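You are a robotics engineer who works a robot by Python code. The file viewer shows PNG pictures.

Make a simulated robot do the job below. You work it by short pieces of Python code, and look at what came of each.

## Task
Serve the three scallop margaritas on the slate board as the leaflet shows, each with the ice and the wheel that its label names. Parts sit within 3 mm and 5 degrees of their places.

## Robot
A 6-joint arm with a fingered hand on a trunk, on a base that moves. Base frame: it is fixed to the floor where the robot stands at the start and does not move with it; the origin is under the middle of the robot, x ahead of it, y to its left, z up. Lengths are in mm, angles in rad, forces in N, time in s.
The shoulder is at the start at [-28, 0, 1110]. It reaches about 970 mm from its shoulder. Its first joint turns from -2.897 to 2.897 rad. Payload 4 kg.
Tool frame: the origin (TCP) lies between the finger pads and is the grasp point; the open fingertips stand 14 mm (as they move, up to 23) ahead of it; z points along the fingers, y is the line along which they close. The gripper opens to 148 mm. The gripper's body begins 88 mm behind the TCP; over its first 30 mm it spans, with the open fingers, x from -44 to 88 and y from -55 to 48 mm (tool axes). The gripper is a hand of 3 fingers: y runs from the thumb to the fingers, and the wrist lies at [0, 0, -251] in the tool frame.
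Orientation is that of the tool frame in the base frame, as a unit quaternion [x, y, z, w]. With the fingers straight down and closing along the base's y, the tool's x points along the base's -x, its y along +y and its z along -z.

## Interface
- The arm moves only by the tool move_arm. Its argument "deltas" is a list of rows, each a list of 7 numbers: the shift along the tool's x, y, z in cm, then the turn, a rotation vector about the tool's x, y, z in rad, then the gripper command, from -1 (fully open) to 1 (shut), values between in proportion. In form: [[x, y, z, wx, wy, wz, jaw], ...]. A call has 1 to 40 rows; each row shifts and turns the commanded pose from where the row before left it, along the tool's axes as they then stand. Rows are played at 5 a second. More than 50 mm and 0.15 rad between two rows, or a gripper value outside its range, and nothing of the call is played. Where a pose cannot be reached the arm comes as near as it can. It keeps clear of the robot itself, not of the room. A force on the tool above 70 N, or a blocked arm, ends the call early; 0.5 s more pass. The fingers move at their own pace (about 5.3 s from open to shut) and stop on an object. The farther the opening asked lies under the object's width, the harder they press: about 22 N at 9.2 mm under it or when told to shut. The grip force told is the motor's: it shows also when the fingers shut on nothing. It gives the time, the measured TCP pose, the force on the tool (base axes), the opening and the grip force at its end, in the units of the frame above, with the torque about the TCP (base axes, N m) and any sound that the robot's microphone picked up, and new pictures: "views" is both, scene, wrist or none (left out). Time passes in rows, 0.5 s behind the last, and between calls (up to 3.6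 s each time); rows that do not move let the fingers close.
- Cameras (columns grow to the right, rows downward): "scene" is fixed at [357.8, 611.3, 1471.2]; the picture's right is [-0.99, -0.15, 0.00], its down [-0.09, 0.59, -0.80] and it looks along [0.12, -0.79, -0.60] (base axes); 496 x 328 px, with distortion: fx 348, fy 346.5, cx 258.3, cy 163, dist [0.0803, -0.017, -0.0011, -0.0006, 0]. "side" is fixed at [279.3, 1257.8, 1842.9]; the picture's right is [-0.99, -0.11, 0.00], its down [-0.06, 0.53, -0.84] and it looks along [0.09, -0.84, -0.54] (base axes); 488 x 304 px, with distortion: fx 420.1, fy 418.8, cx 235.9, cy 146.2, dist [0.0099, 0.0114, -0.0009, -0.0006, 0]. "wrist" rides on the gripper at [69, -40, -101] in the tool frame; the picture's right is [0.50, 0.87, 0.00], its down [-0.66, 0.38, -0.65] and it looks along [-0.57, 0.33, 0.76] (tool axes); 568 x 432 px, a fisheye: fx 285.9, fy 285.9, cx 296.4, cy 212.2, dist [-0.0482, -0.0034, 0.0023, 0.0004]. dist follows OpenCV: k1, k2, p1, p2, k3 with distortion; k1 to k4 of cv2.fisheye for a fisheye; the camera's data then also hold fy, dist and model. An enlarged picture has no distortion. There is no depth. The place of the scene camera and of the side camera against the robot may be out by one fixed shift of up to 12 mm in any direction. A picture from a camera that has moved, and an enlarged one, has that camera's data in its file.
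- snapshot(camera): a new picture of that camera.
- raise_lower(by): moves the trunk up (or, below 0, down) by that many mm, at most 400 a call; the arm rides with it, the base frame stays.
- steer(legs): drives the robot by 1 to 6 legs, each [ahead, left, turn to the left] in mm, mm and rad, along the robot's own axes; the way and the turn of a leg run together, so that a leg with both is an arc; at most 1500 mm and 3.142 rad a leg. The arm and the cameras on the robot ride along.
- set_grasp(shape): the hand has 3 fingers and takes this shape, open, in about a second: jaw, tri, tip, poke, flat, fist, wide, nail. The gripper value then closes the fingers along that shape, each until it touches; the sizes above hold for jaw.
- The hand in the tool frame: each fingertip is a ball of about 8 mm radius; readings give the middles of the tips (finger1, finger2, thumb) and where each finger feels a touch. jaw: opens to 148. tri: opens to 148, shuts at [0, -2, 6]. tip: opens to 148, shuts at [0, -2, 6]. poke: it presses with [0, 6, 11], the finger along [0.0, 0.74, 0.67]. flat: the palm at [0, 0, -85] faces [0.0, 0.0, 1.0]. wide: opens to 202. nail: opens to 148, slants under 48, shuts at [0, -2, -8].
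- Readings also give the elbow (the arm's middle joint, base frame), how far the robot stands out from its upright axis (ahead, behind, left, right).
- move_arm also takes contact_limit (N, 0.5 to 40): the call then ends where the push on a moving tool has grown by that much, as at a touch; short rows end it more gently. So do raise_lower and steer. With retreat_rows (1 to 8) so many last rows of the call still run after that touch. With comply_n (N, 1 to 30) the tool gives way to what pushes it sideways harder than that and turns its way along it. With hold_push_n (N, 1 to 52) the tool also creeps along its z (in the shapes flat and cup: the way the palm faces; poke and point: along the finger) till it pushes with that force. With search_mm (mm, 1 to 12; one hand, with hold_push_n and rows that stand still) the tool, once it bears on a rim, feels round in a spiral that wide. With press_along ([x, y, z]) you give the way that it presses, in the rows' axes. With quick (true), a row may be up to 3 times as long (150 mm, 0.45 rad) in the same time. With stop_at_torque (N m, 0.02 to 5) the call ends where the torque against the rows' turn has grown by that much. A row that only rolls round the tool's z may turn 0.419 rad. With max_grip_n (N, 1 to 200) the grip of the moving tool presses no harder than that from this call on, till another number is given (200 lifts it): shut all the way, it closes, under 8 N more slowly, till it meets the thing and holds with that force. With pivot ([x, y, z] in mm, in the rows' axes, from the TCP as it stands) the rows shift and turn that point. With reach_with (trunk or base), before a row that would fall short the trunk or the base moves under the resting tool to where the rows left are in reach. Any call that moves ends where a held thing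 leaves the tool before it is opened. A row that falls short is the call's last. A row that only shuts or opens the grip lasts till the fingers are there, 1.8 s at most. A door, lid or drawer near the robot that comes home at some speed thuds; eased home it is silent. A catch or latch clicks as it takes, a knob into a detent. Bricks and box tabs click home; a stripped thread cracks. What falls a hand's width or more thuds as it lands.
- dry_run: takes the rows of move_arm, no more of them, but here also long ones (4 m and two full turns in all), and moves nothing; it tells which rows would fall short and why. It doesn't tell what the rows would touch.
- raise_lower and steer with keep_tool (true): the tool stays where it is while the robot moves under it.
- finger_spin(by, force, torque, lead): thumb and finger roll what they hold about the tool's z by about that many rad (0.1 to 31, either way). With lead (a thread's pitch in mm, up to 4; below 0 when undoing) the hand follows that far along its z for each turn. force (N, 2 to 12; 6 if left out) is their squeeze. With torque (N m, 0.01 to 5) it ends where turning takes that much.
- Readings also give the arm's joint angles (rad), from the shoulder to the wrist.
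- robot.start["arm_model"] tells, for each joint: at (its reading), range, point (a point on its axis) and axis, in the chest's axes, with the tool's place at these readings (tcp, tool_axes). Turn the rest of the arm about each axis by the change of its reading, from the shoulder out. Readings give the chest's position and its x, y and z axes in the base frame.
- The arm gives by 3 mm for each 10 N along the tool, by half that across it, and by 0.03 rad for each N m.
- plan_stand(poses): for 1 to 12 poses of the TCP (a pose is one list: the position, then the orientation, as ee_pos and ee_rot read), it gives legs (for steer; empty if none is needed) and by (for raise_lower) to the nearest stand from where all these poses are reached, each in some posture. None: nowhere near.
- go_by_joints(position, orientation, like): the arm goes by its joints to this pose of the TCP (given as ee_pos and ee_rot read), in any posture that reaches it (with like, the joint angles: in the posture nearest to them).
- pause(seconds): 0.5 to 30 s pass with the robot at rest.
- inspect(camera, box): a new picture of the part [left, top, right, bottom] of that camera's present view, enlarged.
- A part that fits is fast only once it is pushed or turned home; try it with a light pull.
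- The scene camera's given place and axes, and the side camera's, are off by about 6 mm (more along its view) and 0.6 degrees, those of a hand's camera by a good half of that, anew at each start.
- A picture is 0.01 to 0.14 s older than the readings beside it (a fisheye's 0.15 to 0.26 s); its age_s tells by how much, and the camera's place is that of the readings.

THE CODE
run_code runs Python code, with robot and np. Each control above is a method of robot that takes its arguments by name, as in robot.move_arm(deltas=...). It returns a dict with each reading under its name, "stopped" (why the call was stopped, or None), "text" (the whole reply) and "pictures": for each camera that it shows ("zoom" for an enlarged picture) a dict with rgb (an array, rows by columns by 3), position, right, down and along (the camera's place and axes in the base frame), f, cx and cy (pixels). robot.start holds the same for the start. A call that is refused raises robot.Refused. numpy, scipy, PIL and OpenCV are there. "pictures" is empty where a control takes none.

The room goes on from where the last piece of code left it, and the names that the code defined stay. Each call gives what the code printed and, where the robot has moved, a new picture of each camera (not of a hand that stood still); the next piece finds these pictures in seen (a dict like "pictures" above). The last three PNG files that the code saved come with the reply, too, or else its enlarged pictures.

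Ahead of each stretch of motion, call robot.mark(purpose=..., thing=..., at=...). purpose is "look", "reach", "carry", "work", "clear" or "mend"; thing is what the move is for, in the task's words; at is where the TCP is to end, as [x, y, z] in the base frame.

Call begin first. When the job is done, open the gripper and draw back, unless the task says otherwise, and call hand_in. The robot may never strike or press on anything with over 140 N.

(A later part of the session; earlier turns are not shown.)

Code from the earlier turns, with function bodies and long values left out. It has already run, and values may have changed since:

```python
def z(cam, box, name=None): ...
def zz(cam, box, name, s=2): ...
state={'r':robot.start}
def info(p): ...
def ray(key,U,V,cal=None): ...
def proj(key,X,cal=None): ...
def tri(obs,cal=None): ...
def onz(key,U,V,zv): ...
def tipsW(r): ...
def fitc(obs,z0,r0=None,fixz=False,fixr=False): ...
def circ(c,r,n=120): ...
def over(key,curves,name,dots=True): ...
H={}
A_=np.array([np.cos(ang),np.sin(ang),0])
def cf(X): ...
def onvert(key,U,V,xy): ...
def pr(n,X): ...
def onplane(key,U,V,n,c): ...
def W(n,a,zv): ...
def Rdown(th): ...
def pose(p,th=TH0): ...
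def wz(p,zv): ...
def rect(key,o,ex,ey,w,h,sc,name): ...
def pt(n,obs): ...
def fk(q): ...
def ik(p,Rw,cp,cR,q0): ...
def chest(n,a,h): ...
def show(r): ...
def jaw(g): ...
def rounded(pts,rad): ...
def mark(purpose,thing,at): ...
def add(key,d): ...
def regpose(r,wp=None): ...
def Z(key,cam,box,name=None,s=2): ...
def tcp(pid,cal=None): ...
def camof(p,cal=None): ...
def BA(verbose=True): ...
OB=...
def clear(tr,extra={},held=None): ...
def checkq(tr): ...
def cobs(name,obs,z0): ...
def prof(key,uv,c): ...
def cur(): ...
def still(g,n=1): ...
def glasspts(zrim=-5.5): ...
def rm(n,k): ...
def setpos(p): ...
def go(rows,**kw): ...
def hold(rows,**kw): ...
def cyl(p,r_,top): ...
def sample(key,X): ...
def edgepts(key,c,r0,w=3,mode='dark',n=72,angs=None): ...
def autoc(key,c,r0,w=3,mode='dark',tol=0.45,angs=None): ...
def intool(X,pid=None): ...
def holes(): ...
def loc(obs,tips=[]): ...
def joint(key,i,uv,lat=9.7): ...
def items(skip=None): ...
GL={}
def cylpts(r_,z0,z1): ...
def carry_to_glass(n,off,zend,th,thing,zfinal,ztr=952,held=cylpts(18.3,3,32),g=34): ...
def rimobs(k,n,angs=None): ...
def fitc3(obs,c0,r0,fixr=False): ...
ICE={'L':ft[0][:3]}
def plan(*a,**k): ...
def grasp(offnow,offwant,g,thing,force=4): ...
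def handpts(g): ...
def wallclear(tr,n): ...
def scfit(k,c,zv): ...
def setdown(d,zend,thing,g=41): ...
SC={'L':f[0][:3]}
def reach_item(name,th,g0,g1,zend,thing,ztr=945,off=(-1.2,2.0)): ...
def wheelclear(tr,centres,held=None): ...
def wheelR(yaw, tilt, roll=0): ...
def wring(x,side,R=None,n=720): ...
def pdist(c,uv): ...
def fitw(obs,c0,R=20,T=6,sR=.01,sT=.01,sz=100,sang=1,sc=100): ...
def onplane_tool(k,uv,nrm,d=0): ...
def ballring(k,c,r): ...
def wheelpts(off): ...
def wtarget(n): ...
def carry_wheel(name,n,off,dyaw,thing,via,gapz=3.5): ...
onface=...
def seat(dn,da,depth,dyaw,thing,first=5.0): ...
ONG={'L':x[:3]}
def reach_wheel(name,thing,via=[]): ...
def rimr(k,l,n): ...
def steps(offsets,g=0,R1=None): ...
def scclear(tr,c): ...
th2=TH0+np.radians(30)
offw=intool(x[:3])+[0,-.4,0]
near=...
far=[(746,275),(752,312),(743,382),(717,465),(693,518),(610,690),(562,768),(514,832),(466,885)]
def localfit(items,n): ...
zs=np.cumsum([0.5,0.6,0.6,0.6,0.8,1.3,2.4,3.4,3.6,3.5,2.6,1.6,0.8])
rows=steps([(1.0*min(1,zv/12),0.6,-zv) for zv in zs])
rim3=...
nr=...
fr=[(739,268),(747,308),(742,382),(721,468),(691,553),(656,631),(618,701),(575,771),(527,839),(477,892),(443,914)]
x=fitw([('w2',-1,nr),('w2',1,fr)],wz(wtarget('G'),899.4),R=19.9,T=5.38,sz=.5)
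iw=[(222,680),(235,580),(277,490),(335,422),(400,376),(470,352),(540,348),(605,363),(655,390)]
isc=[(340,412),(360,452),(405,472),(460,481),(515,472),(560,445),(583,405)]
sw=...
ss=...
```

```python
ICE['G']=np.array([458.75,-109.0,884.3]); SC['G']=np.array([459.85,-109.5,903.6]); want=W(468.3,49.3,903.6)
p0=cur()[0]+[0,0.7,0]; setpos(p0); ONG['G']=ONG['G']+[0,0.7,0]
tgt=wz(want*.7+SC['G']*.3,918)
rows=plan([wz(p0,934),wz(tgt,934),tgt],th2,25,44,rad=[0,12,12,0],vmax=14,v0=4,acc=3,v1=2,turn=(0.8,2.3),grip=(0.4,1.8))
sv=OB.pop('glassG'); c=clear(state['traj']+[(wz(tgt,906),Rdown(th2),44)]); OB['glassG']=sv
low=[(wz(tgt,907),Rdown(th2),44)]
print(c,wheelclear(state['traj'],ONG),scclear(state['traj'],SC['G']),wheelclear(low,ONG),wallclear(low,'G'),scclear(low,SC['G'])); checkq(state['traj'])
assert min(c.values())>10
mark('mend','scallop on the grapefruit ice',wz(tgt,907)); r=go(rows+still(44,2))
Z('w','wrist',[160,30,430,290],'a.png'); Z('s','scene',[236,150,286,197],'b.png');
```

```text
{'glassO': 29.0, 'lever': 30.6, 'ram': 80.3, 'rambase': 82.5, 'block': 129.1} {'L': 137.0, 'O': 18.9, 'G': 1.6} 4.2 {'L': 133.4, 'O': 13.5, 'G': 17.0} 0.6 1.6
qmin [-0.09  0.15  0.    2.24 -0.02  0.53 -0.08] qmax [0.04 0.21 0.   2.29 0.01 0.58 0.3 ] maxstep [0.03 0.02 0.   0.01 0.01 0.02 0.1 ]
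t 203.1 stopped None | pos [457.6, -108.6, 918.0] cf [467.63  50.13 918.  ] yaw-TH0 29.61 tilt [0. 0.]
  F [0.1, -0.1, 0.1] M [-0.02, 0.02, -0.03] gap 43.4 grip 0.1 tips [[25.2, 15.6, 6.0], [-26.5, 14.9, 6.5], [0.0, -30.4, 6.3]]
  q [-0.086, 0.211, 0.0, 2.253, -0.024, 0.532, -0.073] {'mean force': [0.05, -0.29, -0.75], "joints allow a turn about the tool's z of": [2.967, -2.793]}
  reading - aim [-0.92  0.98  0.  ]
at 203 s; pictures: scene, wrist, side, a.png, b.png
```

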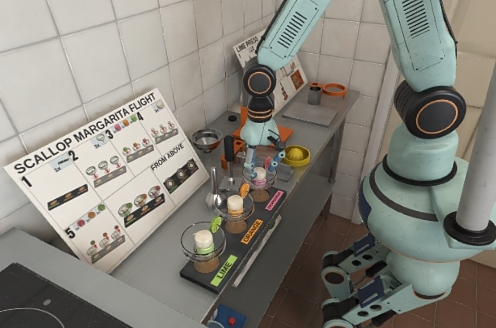

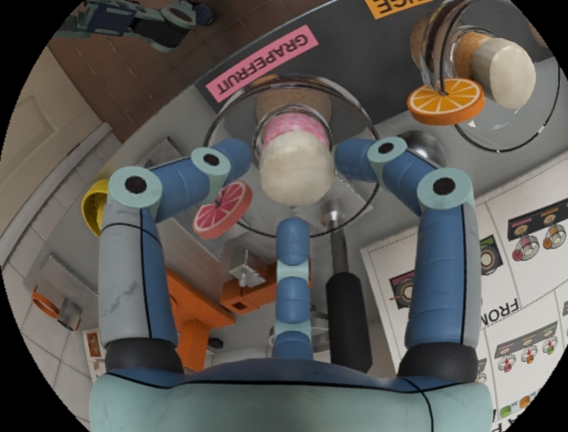

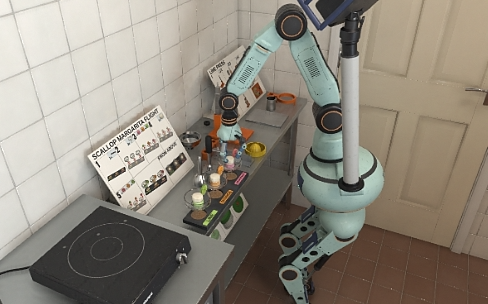

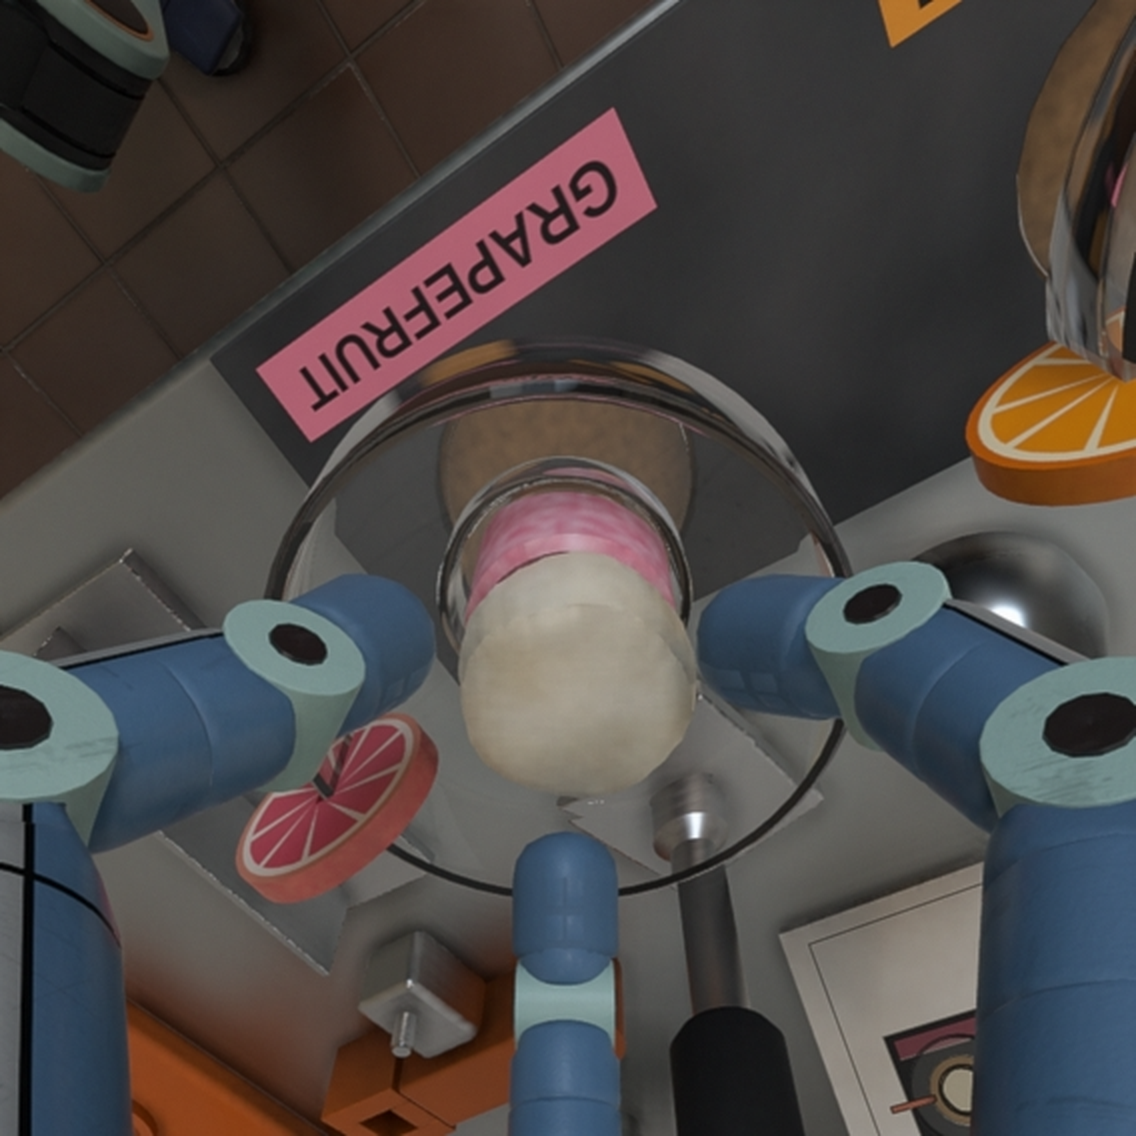

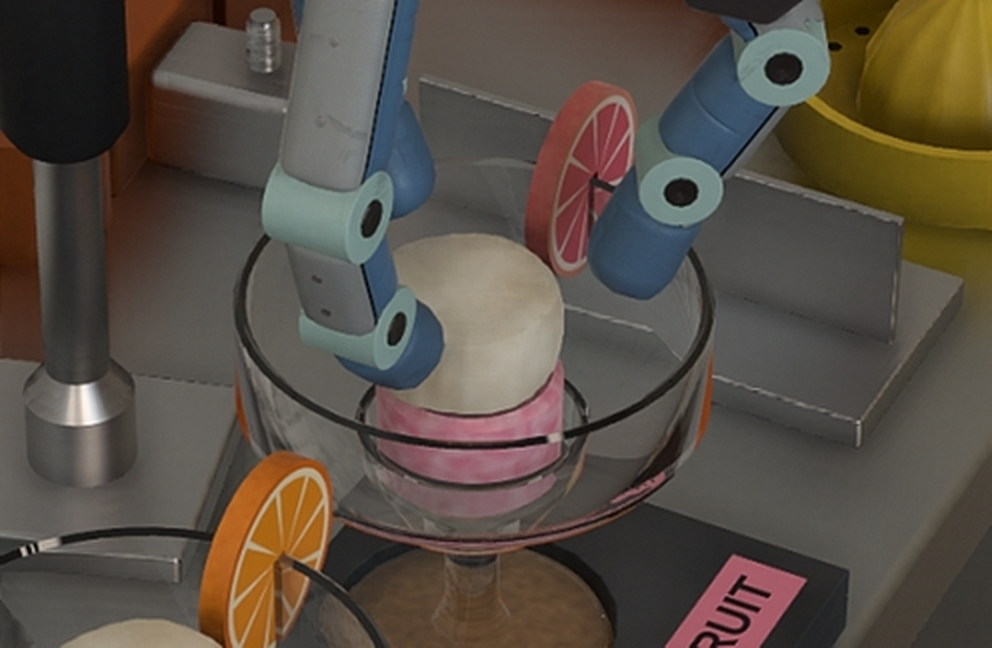

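```python
loc([('w','G3',(613,107)),('w','G4',(657,207)),('w','G2',(256,370)),('w','G1',(311,442)),('w','O1',(892,47))]); print(cf(cur()[0]))
rw=[(272,595),(295,530),(345,462),(420,413),(500,391),(570,386),(650,397),(730,430),(790,480),(840,565),(838,722),(805,788),(740,846),(680,877),(625,891),(505,892),(440,873),(395,851)]
print('rim',fitc({'w':rw},900.58,45.3,fixz=True))
sw=[(463,700),(470,660),(495,627),(535,610),(585,603),(630,614),(668,640),(690,685),(686,735),(660,768),(625,789),(580,797),(535,790),(495,768),(471,735)]
c,e=fitc({'w':sw},903.6,18,fixz=True); print('scallop',c,e,cf(c[:3]),intool(c[:3]))
print('ice',fitc({'w':[(470,598),(490,562),(527,540),(570,532),(612,540),(650,565),(670,600)]},882.3,18.4,fixz=True,fixr=True))
```

```text
loc [ 458.04 -109.96  916.95] d [ 0.44 -1.36 -1.05] [-0.02  0.    0.  ] res [ 0.09 -0.06  0.44 -1.29 -0.1   0.18  0.18  0.05 -0.83  0.64]
[468.5   49.   916.95]
rim (array([ 457.66, -110.62,  900.58,   45.54]), 0.21)
scallop [ 459.86 -109.32  903.6    17.93] 0.18 [470.    50.21 903.6 ] [ 0.32  1.9  13.35]
ice (array([ 458.28, -109.52,  882.3 ,   18.4 ]), 0.14)
at 203 s; pictures: none, as the robot has not moved
```

```python
dz=907.3-cur()[0][2]
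rows=steps([(-0.1,0,dz*.3),(-0.2,0,dz*.62),(-0.2,0,dz*.87),(-0.2,0,dz)],g=44)
r=go(rows+still(0,2),max_grip_n=4)
Z('w','wrist',[160,30,430,290],'a.png'); Z('s','scene',[236,150,286,197],'b.png');
```

```text
t 205.2 stopped None | pos [456.9, -109.2, 907.6] cf [467.17  49.34 907.6 ] yaw-TH0 29.61 tilt [0. 0.]
  F [0.2, -0.7, 0.4] M [0.0, 0.02, -0.02] gap 32.9 grip 2.8 tips [[22.5, 11.5, 6.4], [-20.9, 12.5, 6.1], [-0.6, -23.8, 5.4]]
  q [-0.086, 0.234, 0.0, 2.257, -0.026, 0.503, -0.073] {'mean force': [0.35, -0.13, 0.1], 'touch': [[16.3, 8.3, 7.0], [-16.5, 8.5, 7.1], [-1.4, -18.2, 7.1]], "joints allow a turn about the tool's z of": [2.967, -2.967]}
  reading - aim [-0.95  0.69  0.3 ]
at 205 s; pictures: scene, wrist, side, a.png, b.png
```

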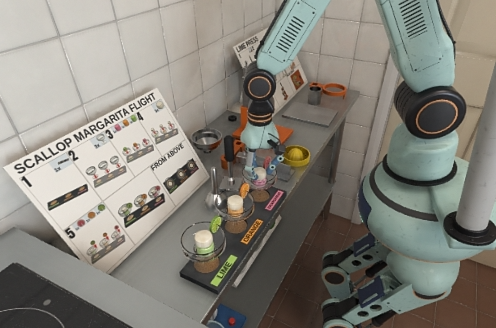

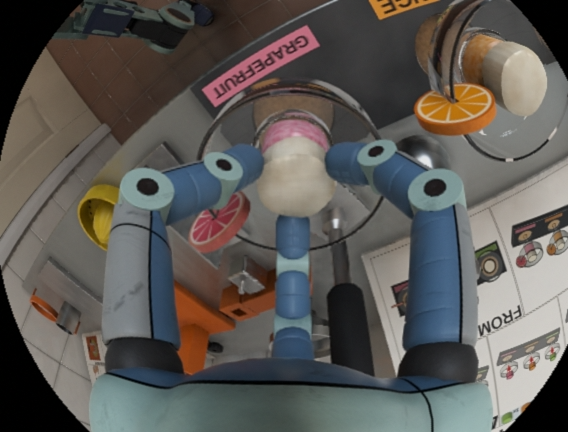

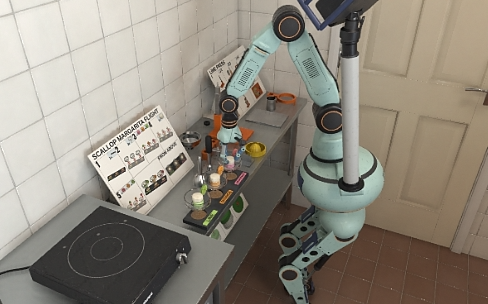

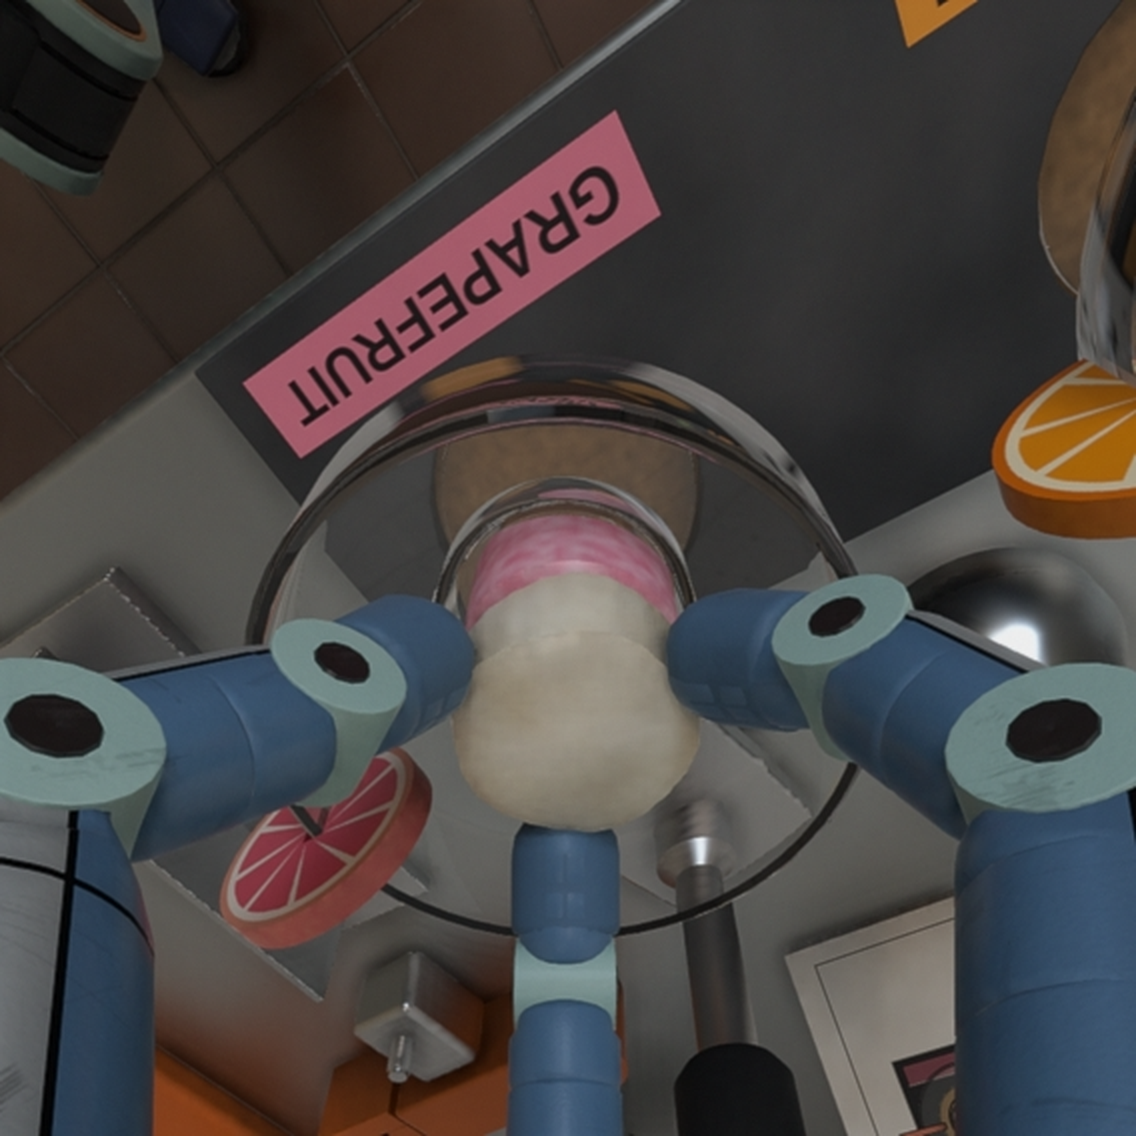

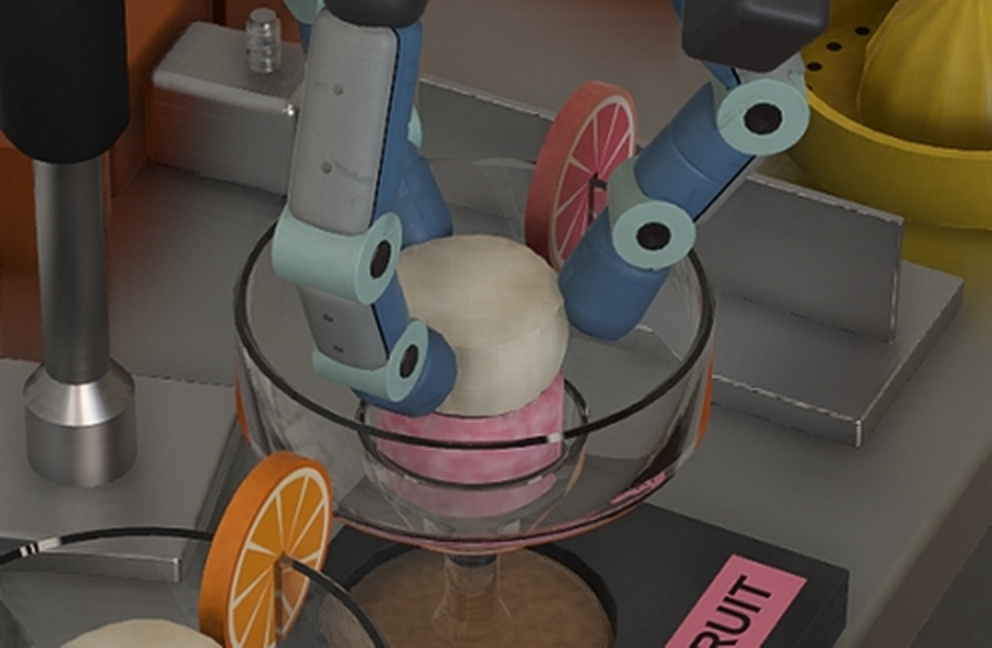

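```python
loc([('w','G3',(616,110)),('w','G4',(662,214)),('w','G2',(242,383)),('w','G1',(299,458)),('w','O1',(908,47))]); print(cf(cur()[0]))
rw=[(254,635),(275,572),(320,508),(400,446),(490,417),(570,411),(650,423),(730,457),(795,510),(843,575),(851,765),(815,825),(750,885),(685,917),(622,932),(510,931),(440,913),(385,888)]
print('rim',fitc({'w':rw},900.58,45.3,fixz=True))
sw=[(457,735),(462,700),(490,660),(533,639),(585,631),(632,643),(665,665),(699,725),(692,765),(664,802),(627,824),(580,832),(530,824),(490,801),(465,768)]
c,e=fitc({'w':sw},903.6,18,fixz=True); print('scallop',c,e,cf(c[:3]),intool(c[:3]),fitc({'w':sw},903.6,18,fixr=True))
ss=[(405,247),(440,237),(480,235),(520,244),(548,263),(560,300),(545,325),(515,339),(475,346)]
print(fitc({'s':ss},903.6,18,fixz=True,fixr=True),fitc({'w':sw,'s':ss},903.6,18),want)
```

```text
loc [ 458.02 -110.02  906.73] d [ 1.12 -0.82 -0.87] [-0.01 -0.    0.03] res [-0.27 -0.22  0.06 -1.09 -0.09  0.51  0.73  0.04 -0.23  0.5 ]
[468.5   48.94 906.73]
rim (array([ 457.72, -110.6 ,  900.58,   45.18]), 0.25)
scallop [ 459.17 -108.51  903.6    17.75] 0.14 [469.08  50.75 903.6 ] [1.29 1.4  3.13] (array([ 459.87, -109.33,  902.11,   18.  ]), 0.14)
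(array([ 458.96, -108.95,  903.6 ,   18.  ]), 0.22) (array([ 458.81, -108.17,  904.24,   17.76]), 0.24) [ 457.95 -109.61  903.6 ]
at 205 s; pictures: none, as the robot has not moved
```

```python
d=cf(np.array([-1.1,-0.9,0]))
rows=steps([(0.55*d[0],0.55*d[1],0.4),(d[0],d[1],0.1)])
r=go(rows+still(0,1))
mark('clear','scallop on the grapefruit ice',cur()[0]); r=hold(still(43,2))
Z('w','wrist',[160,30,430,290],'a.png'); Z('s','scene',[236,150,286,197],'b.png'); Z('wo','wrist',[405,10,568,173],'c.png');
```

```text
t 206.3 stopped None | pos [455.8, -110.4, 908.8] cf [466.53  47.84 908.8 ] yaw-TH0 29.61 tilt [0. 0.]
  F [0.5, -0.6, 0.2] M [0.02, 0.0, -0.02] gap 33.8 grip 4.0 tips [[22.0, 12.9, 5.6], [-20.9, 12.5, 6.1], [0.2, -24.6, 5.1]]
  q [-0.082, 0.23, 0.0, 2.26, -0.024, 0.504, -0.077] {'touch': [[15.5, 10.1, 7.7], [-16.5, 9.6, 7.2], [-0.8, -18.2, 7.2]], "joints allow a turn about the tool's z of": [2.967, -2.793]}
  reading - aim [-1.12  0.52  1.97]
t 207.4 stopped None | pos [455.8, -110.4, 908.8] cf [466.53  47.84 908.8 ] yaw-TH0 29.61 tilt [0. 0.]
  F [-0.2, -0.2, 0.0] M [0.01, -0.02, 0.0] gap 42.1 grip 0.0 tips [[25.1, 15.4, 5.7], [-24.9, 15.2, 5.9], [0.2, -29.9, 6.0]]
  q [-0.082, 0.23, 0.0, 2.26, -0.024, 0.504, -0.077] {'mean force': [-0.18, 0.07, -0.17], "joints allow a turn about the tool's z of": [2.967, -2.793]}
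at 207 s; pictures: scene, wrist, side, a.png, b.png, c.png
```

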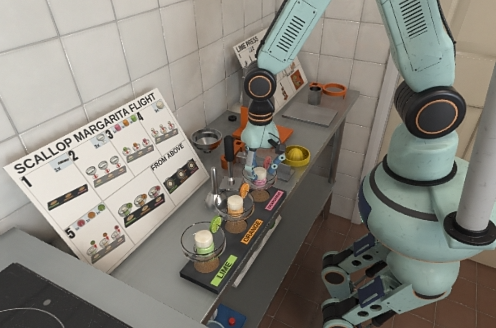

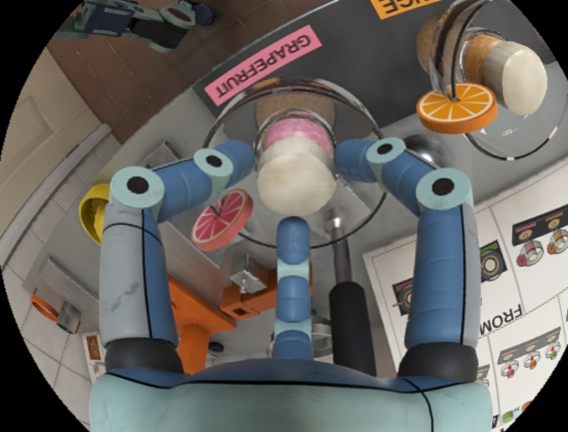

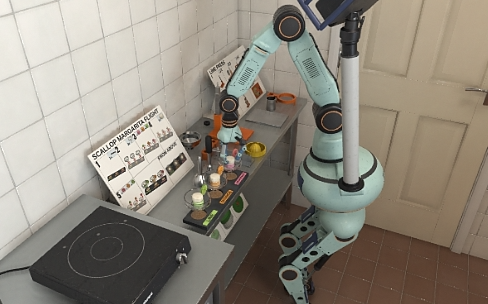

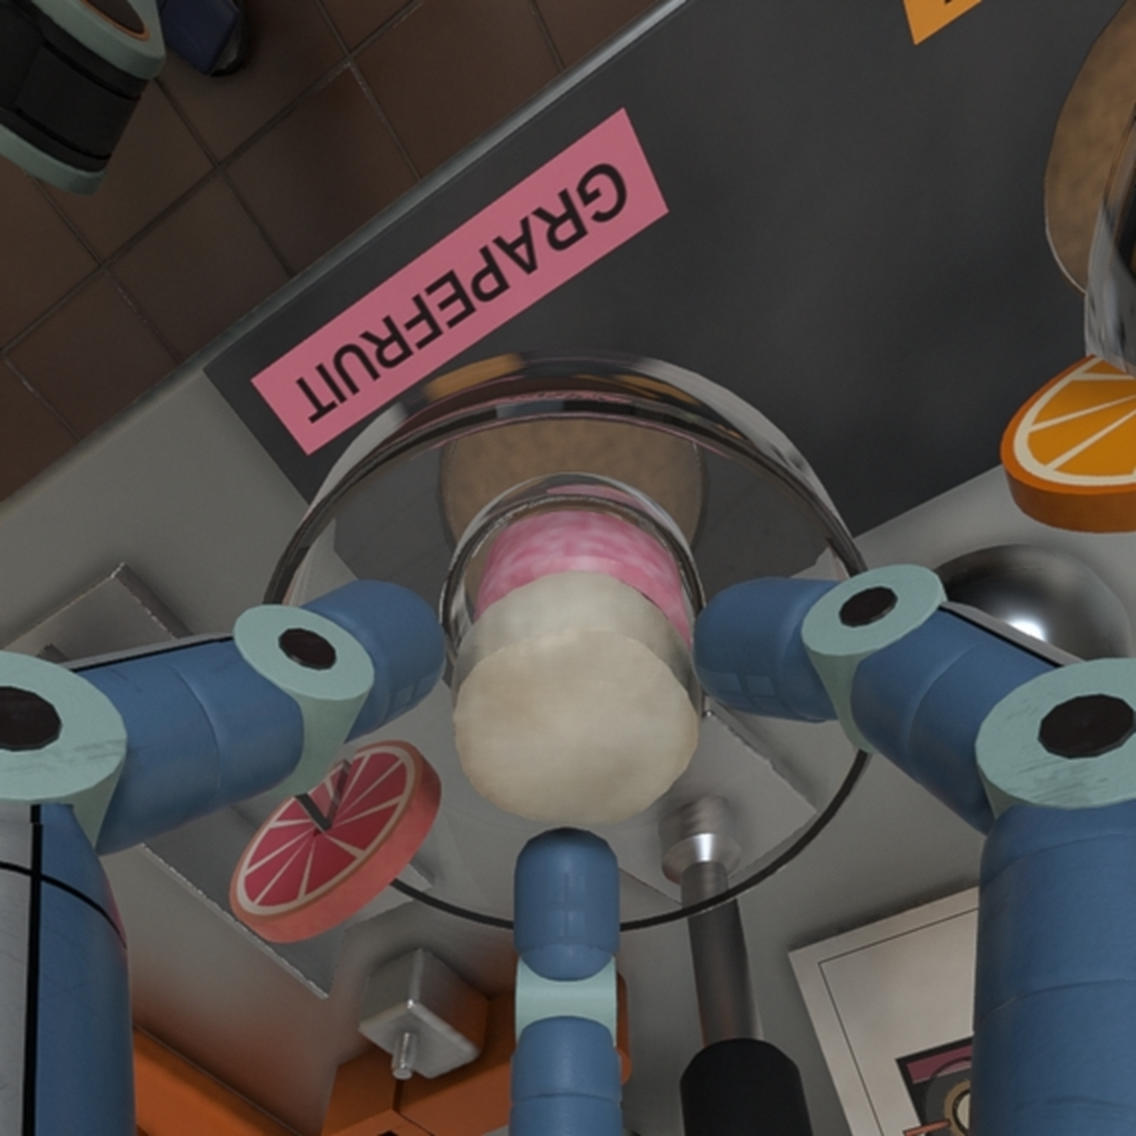

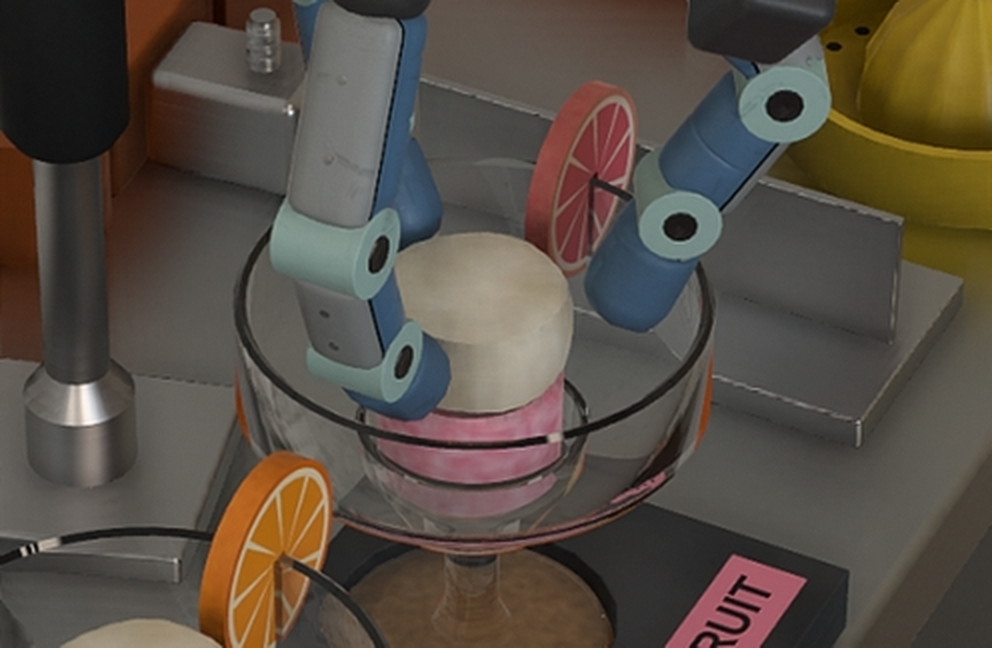

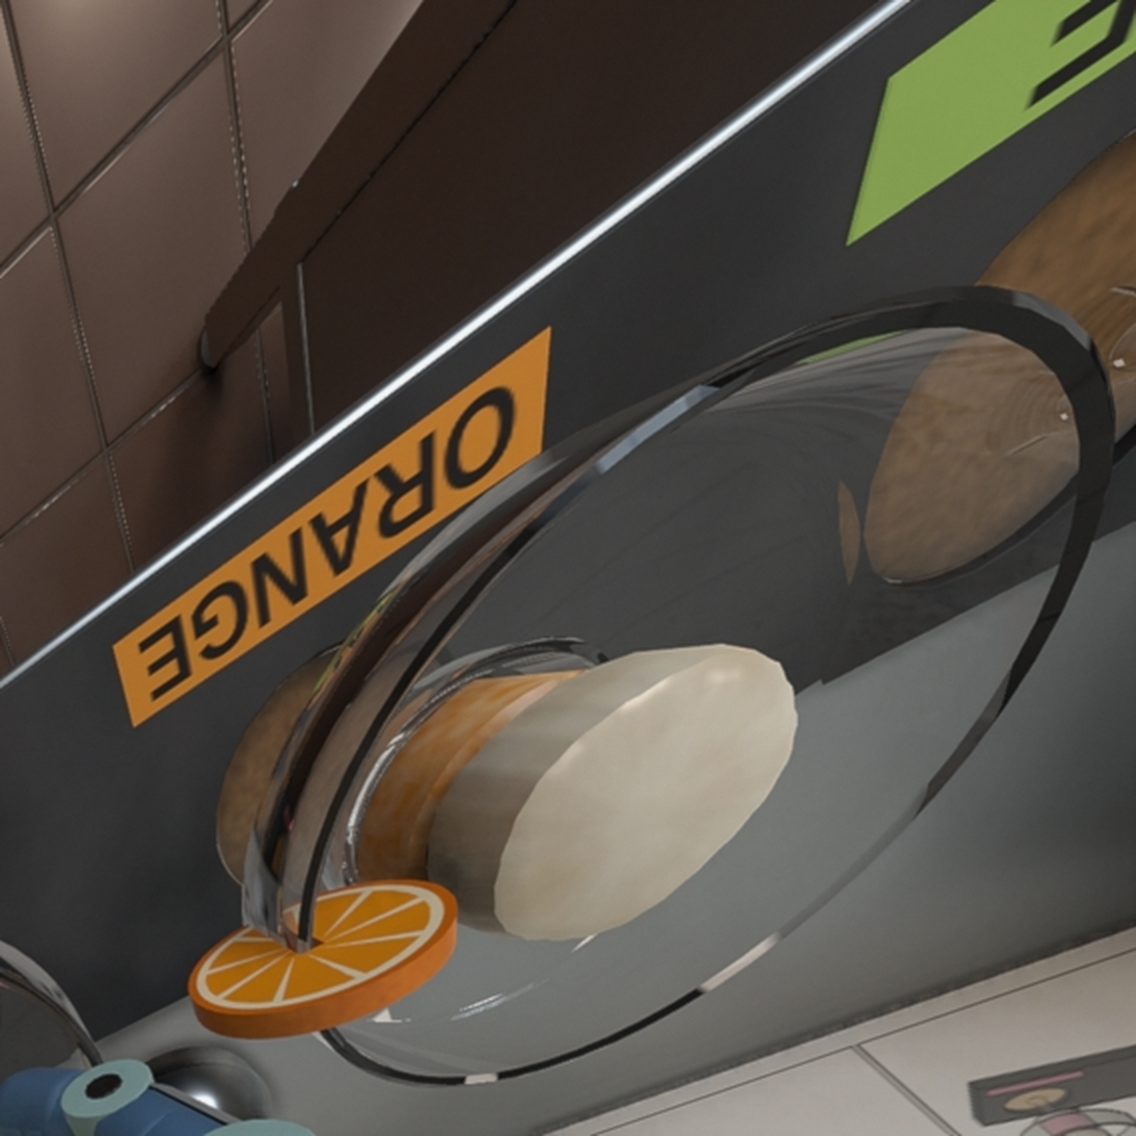

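```python
loc([('w','G3',(624,107)),('w','G4',(670,212)),('w','G2',(250,379)),('w','G1',(307,455)),('w','O1',(917,45)),('wo','O3',(551,325)),('wo','O2',(111,646)),('wo','L2',(889,78)),('wo','L1',(847,246))])
sw=[(456,730),(461,697),(489,657),(532,637),(585,629),(632,641),(668,667),(697,722),(690,760),(662,797),(625,819),(578,826),(528,818),(488,796),(464,763)]
c,e=fitc({'w':sw},903.6,18,fixz=True); print('scallop G',c,e,'glass',GL['G'],'recess',H['G'])
ss=[(410,245),(445,234),(485,232),(525,241),(553,260),(566,297),(551,322),(520,336),(480,343)]
print(fitc({'s':ss},903.6,18,fixz=True,fixr=True))
so=[(494,895),(508,838),(548,770),(605,716),(665,679),(720,658),(765,657),(788,680),(798,720),(785,770),(745,825),(690,875),(630,922),(575,940),(520,937)]
c2,e=fitc({'wo':so},903.6,18,fixz=True); print('scallop O',c2,e)
print('rim O',fitc({'wo':[(305,915),(322,835),(365,745),(440,635),(530,530),(650,428),(790,350),(950,310),(1070,350),(1095,470),(1055,610),(985,725),(900,835),(775,940),(640,1025),(490,1080),(370,1072)]},900.58,45.3,fixz=True),H['O'])
assert np.linalg.norm(c[:2]-want[:2])<1.2 and np.linalg.norm(c2[:2]-H['O'][:2])<1.8
p0=cur()[0]; end=W(468,-70,1045)
rows=plan([wz(p0,1010),end],th2,43,148,rad=[0,50,0],vmax=30,v0=4,acc=4,v1=3,grip=(0.6,2))
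c=clear(state['traj'][3:]); wc=wheelclear(state['traj'],ONG); print(len(rows),c,wc); checkq(state['traj'])
assert min(c.values())>12 and min(wc.values())>8
mark('clear','the finished flight',end); r=go(rows)
Z('s','scene',[172,150,290,290],'a.png'); Z('d','side',[178,143,258,228],'b.png'); Z('w','wrist',[170,0,450,220],'c.png');
```

```text
loc [ 457.19 -111.25  907.92] d [ 1.39 -0.85 -0.88] [ 0.03 -0.01 -0.01] res [-0.37 -0.26 -0.33 -1.77  0.01  0.87  0.51 -0.2  -1.3  -0.04  0.46 -0.07  0.67  1.17 -0.    0.05  0.18  0.23]
scallop G [ 458.22 -109.97  903.6    17.65] 0.13 glass [ 457.9  -110.3   900.58] recess [ 457.21 -109.47  819.11]
(array([ 457.99, -110.04,  903.6 ,   18.  ]), 0.22)
scallop O [499.14  12.09 903.6   17.92] 0.3
rim O (array([500.35,  12.  , 900.58,  45.69]), 0.38) [499.38  11.9  819.11]
13 {'glassG': 36.0, 'lever': 38.1, 'glassO': 61.4, 'ram': 90.7, 'rambase': 119.5} {'L': 137.7, 'O': 18.7, 'G': 16.6}
qmin [-0.08 -0.11  0.    2.2  -0.02  0.52 -0.48] qmax [ 0.26  0.22  0.    2.25  0.05  0.89 -0.09] maxstep [0.07 0.05 0.   0.02 0.01 0.07 0.07]
t 210.5 stopped None | pos [415.4, -221.0, 1044.5] cf [ 465.31  -69.9  1044.5 ] yaw-TH0 29.61 tilt [0.07 0.09]
  F [0.2, 0.3, -1.4] M [0.0, 0.0, 0.02] gap 146.8 grip 0.0 tips [[70.7, 41.9, 5.7], [-71.4, 40.9, 6.4], [-0.4, -82.0, 5.6]]
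  q [0.264, -0.112, 0.0, 2.22, 0.051, 0.892, -0.473] {"joints allow a turn about the tool's z of": [3.491, -2.443]}
  reading - aim [-2.51  0.99 -0.5 ]
at 210 s; pictures: scene, wrist, side, a.png, b.png, c.png
```

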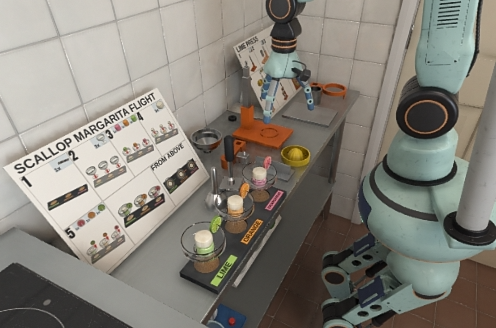

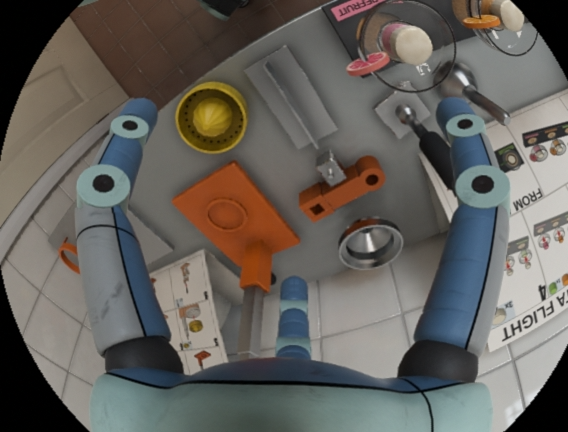

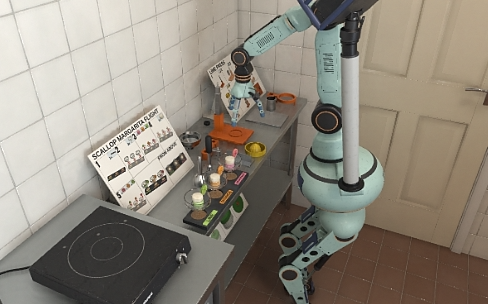

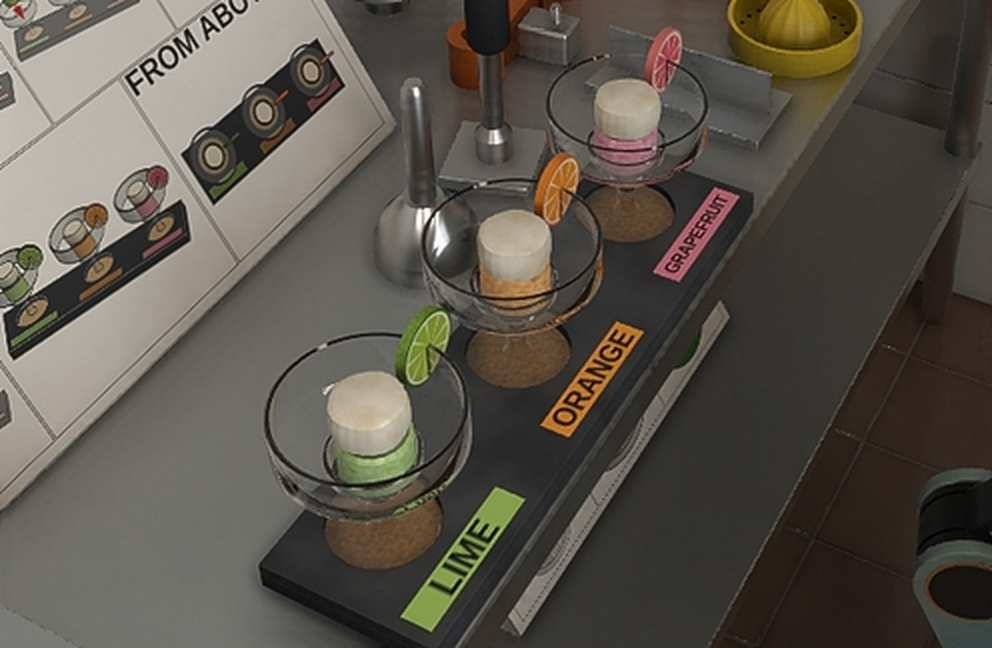

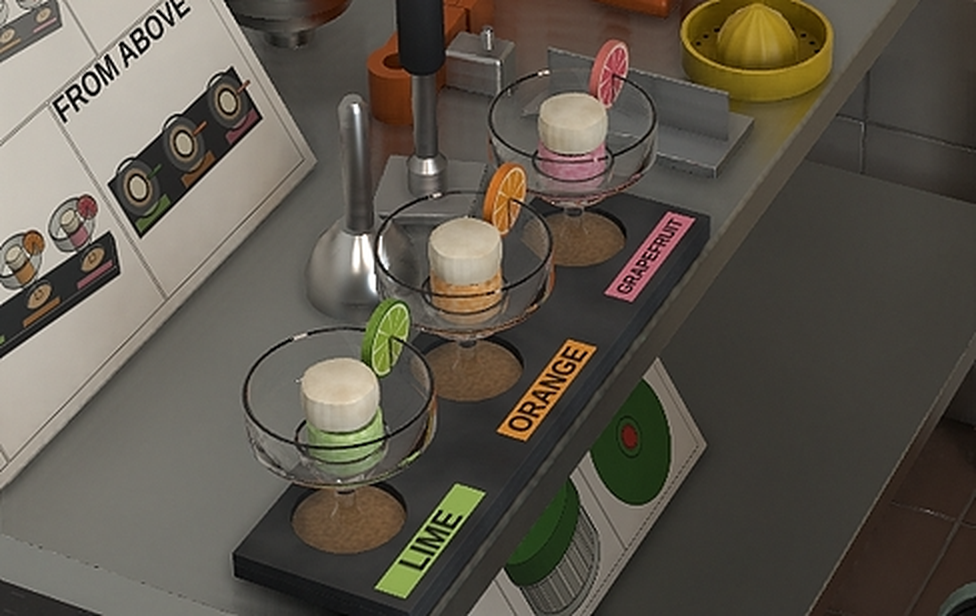

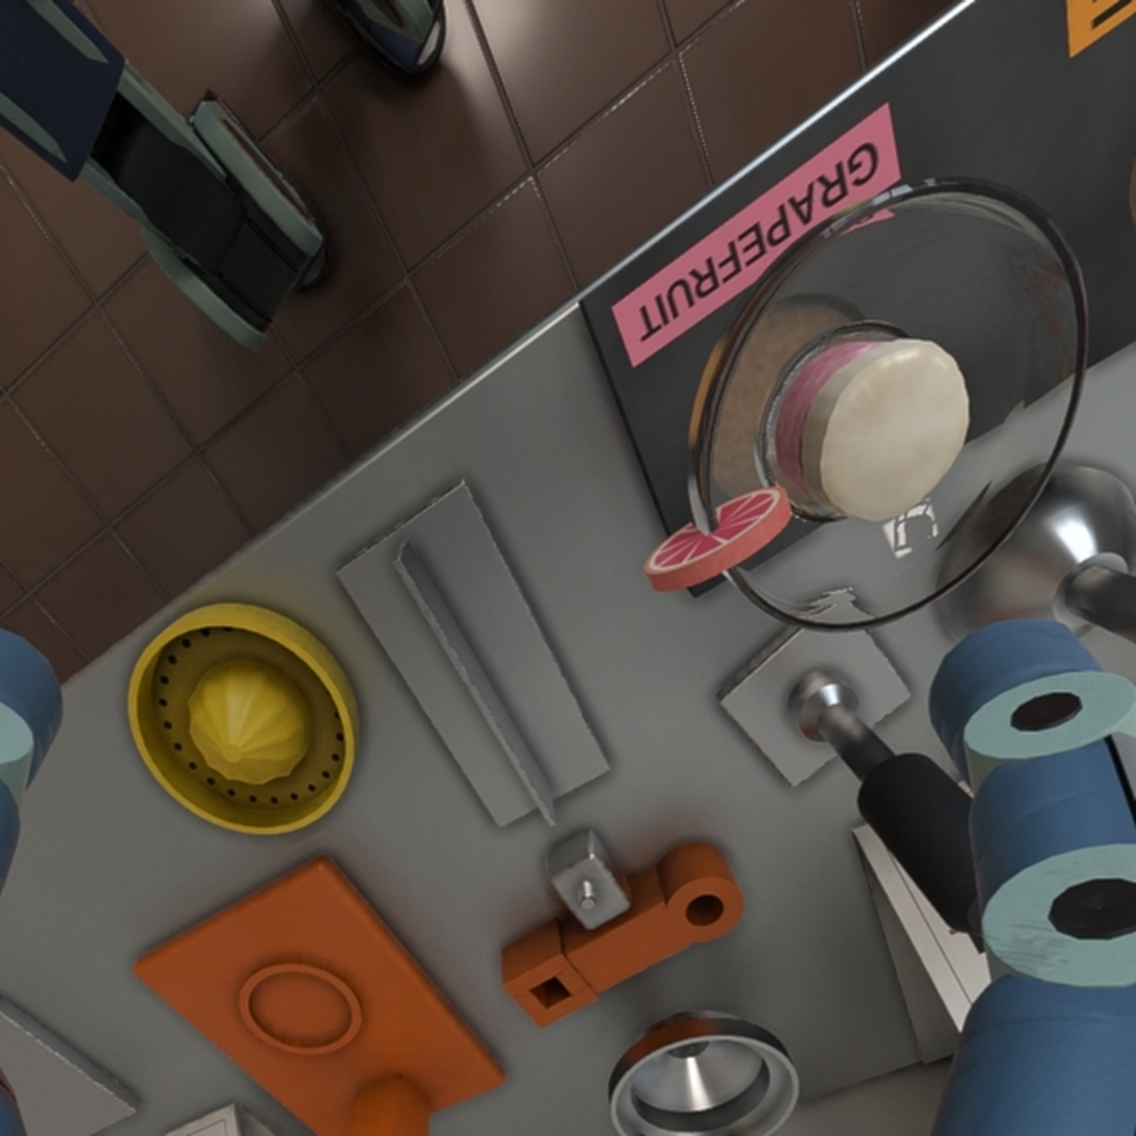

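```python
r=show(robot.pause(seconds=2))
for n,box,nm in [('L',[176,210,232,276],'a.png'),('O',[208,178,264,236],'b.png'),('G',[236,152,286,204],'c.png')]:
    Z('f','scene',box); h=H[n]; xw=np.r_[wz(h-45.2*A_,899.3),0,0,19.9,5.4]
    over('f',[circ(wz(h,903.6),18),circ(wz(h,900.58),45.3),circ(wz(h,882.3),18.4),wring(xw,-1,n=60)],nm)
    print(n,fitc({'f':autoc('f',GL[n],45.35)},900.58,45.3,fixz=True)[0][:2]-h[:2])
```

```text
t 212.5 stopped None | pos [415.5, -220.9, 1044.4] cf [ 465.37  -69.78 1044.4 ] yaw-TH0 29.61 tilt [0. 0.]
  F [-0.6, -0.5, -0.5] M [0.0, 0.0, 0.0] gap 148.0 grip 0.0 tips [[70.7, 41.9, 5.7], [-71.4, 40.9, 6.4], [-0.4, -82.0, 5.6]]
  q [0.264, -0.112, 0.0, 2.22, 0.049, 0.892, -0.471] {'mean force': [0.06, 0.07, -0.12]}
L [0.25 0.64]
O [0.9  0.79]
G [ 0.78 -0.67]
at 212 s; pictures: scene, wrist, side, a.png, b.png, c.png
```

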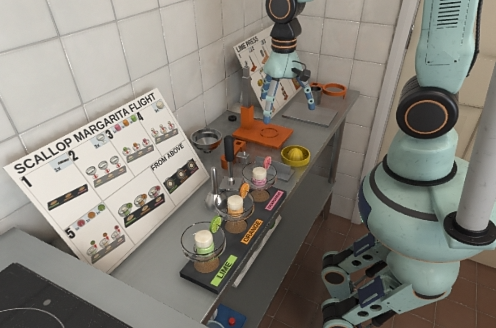

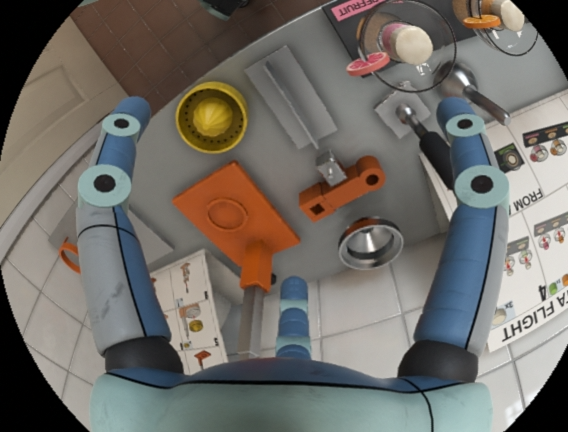

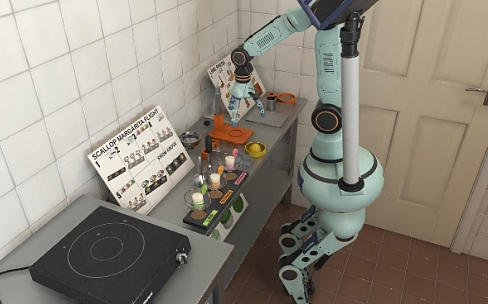

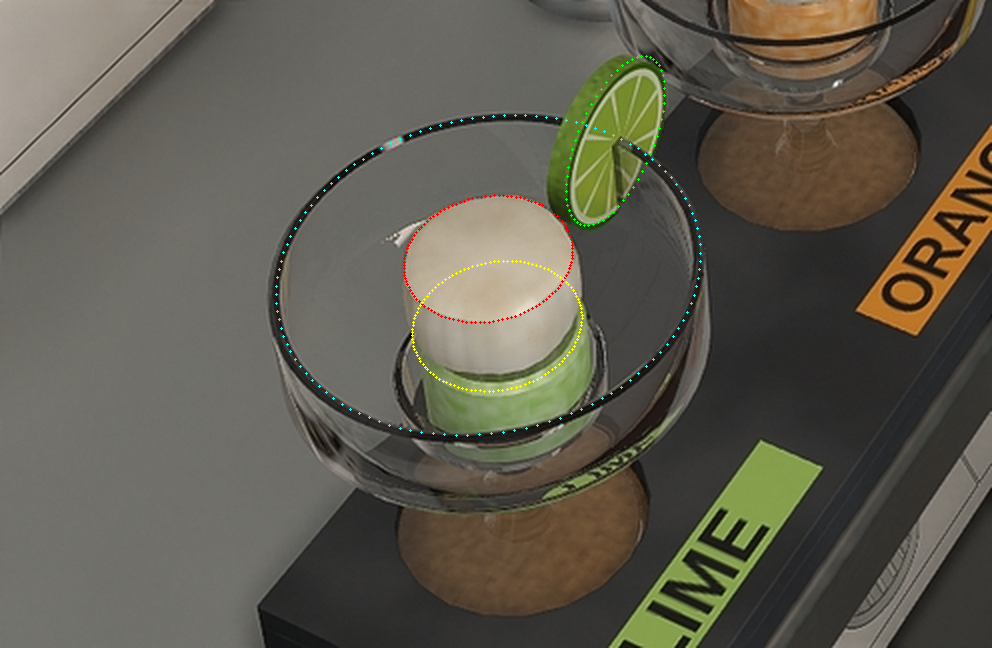

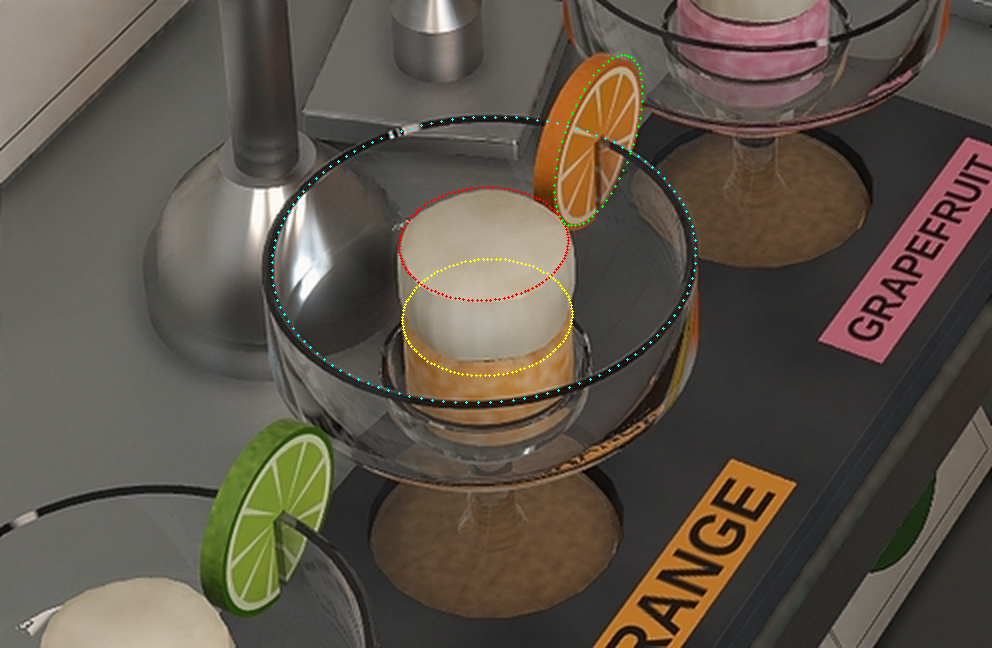

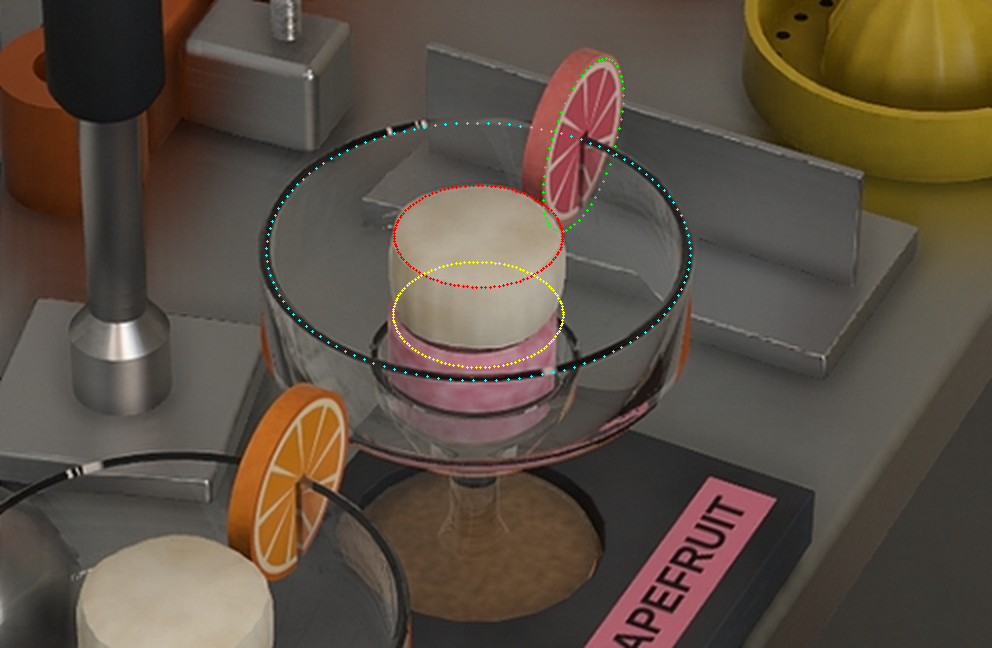

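Request:
hand_in()

```text
Handed in.
```

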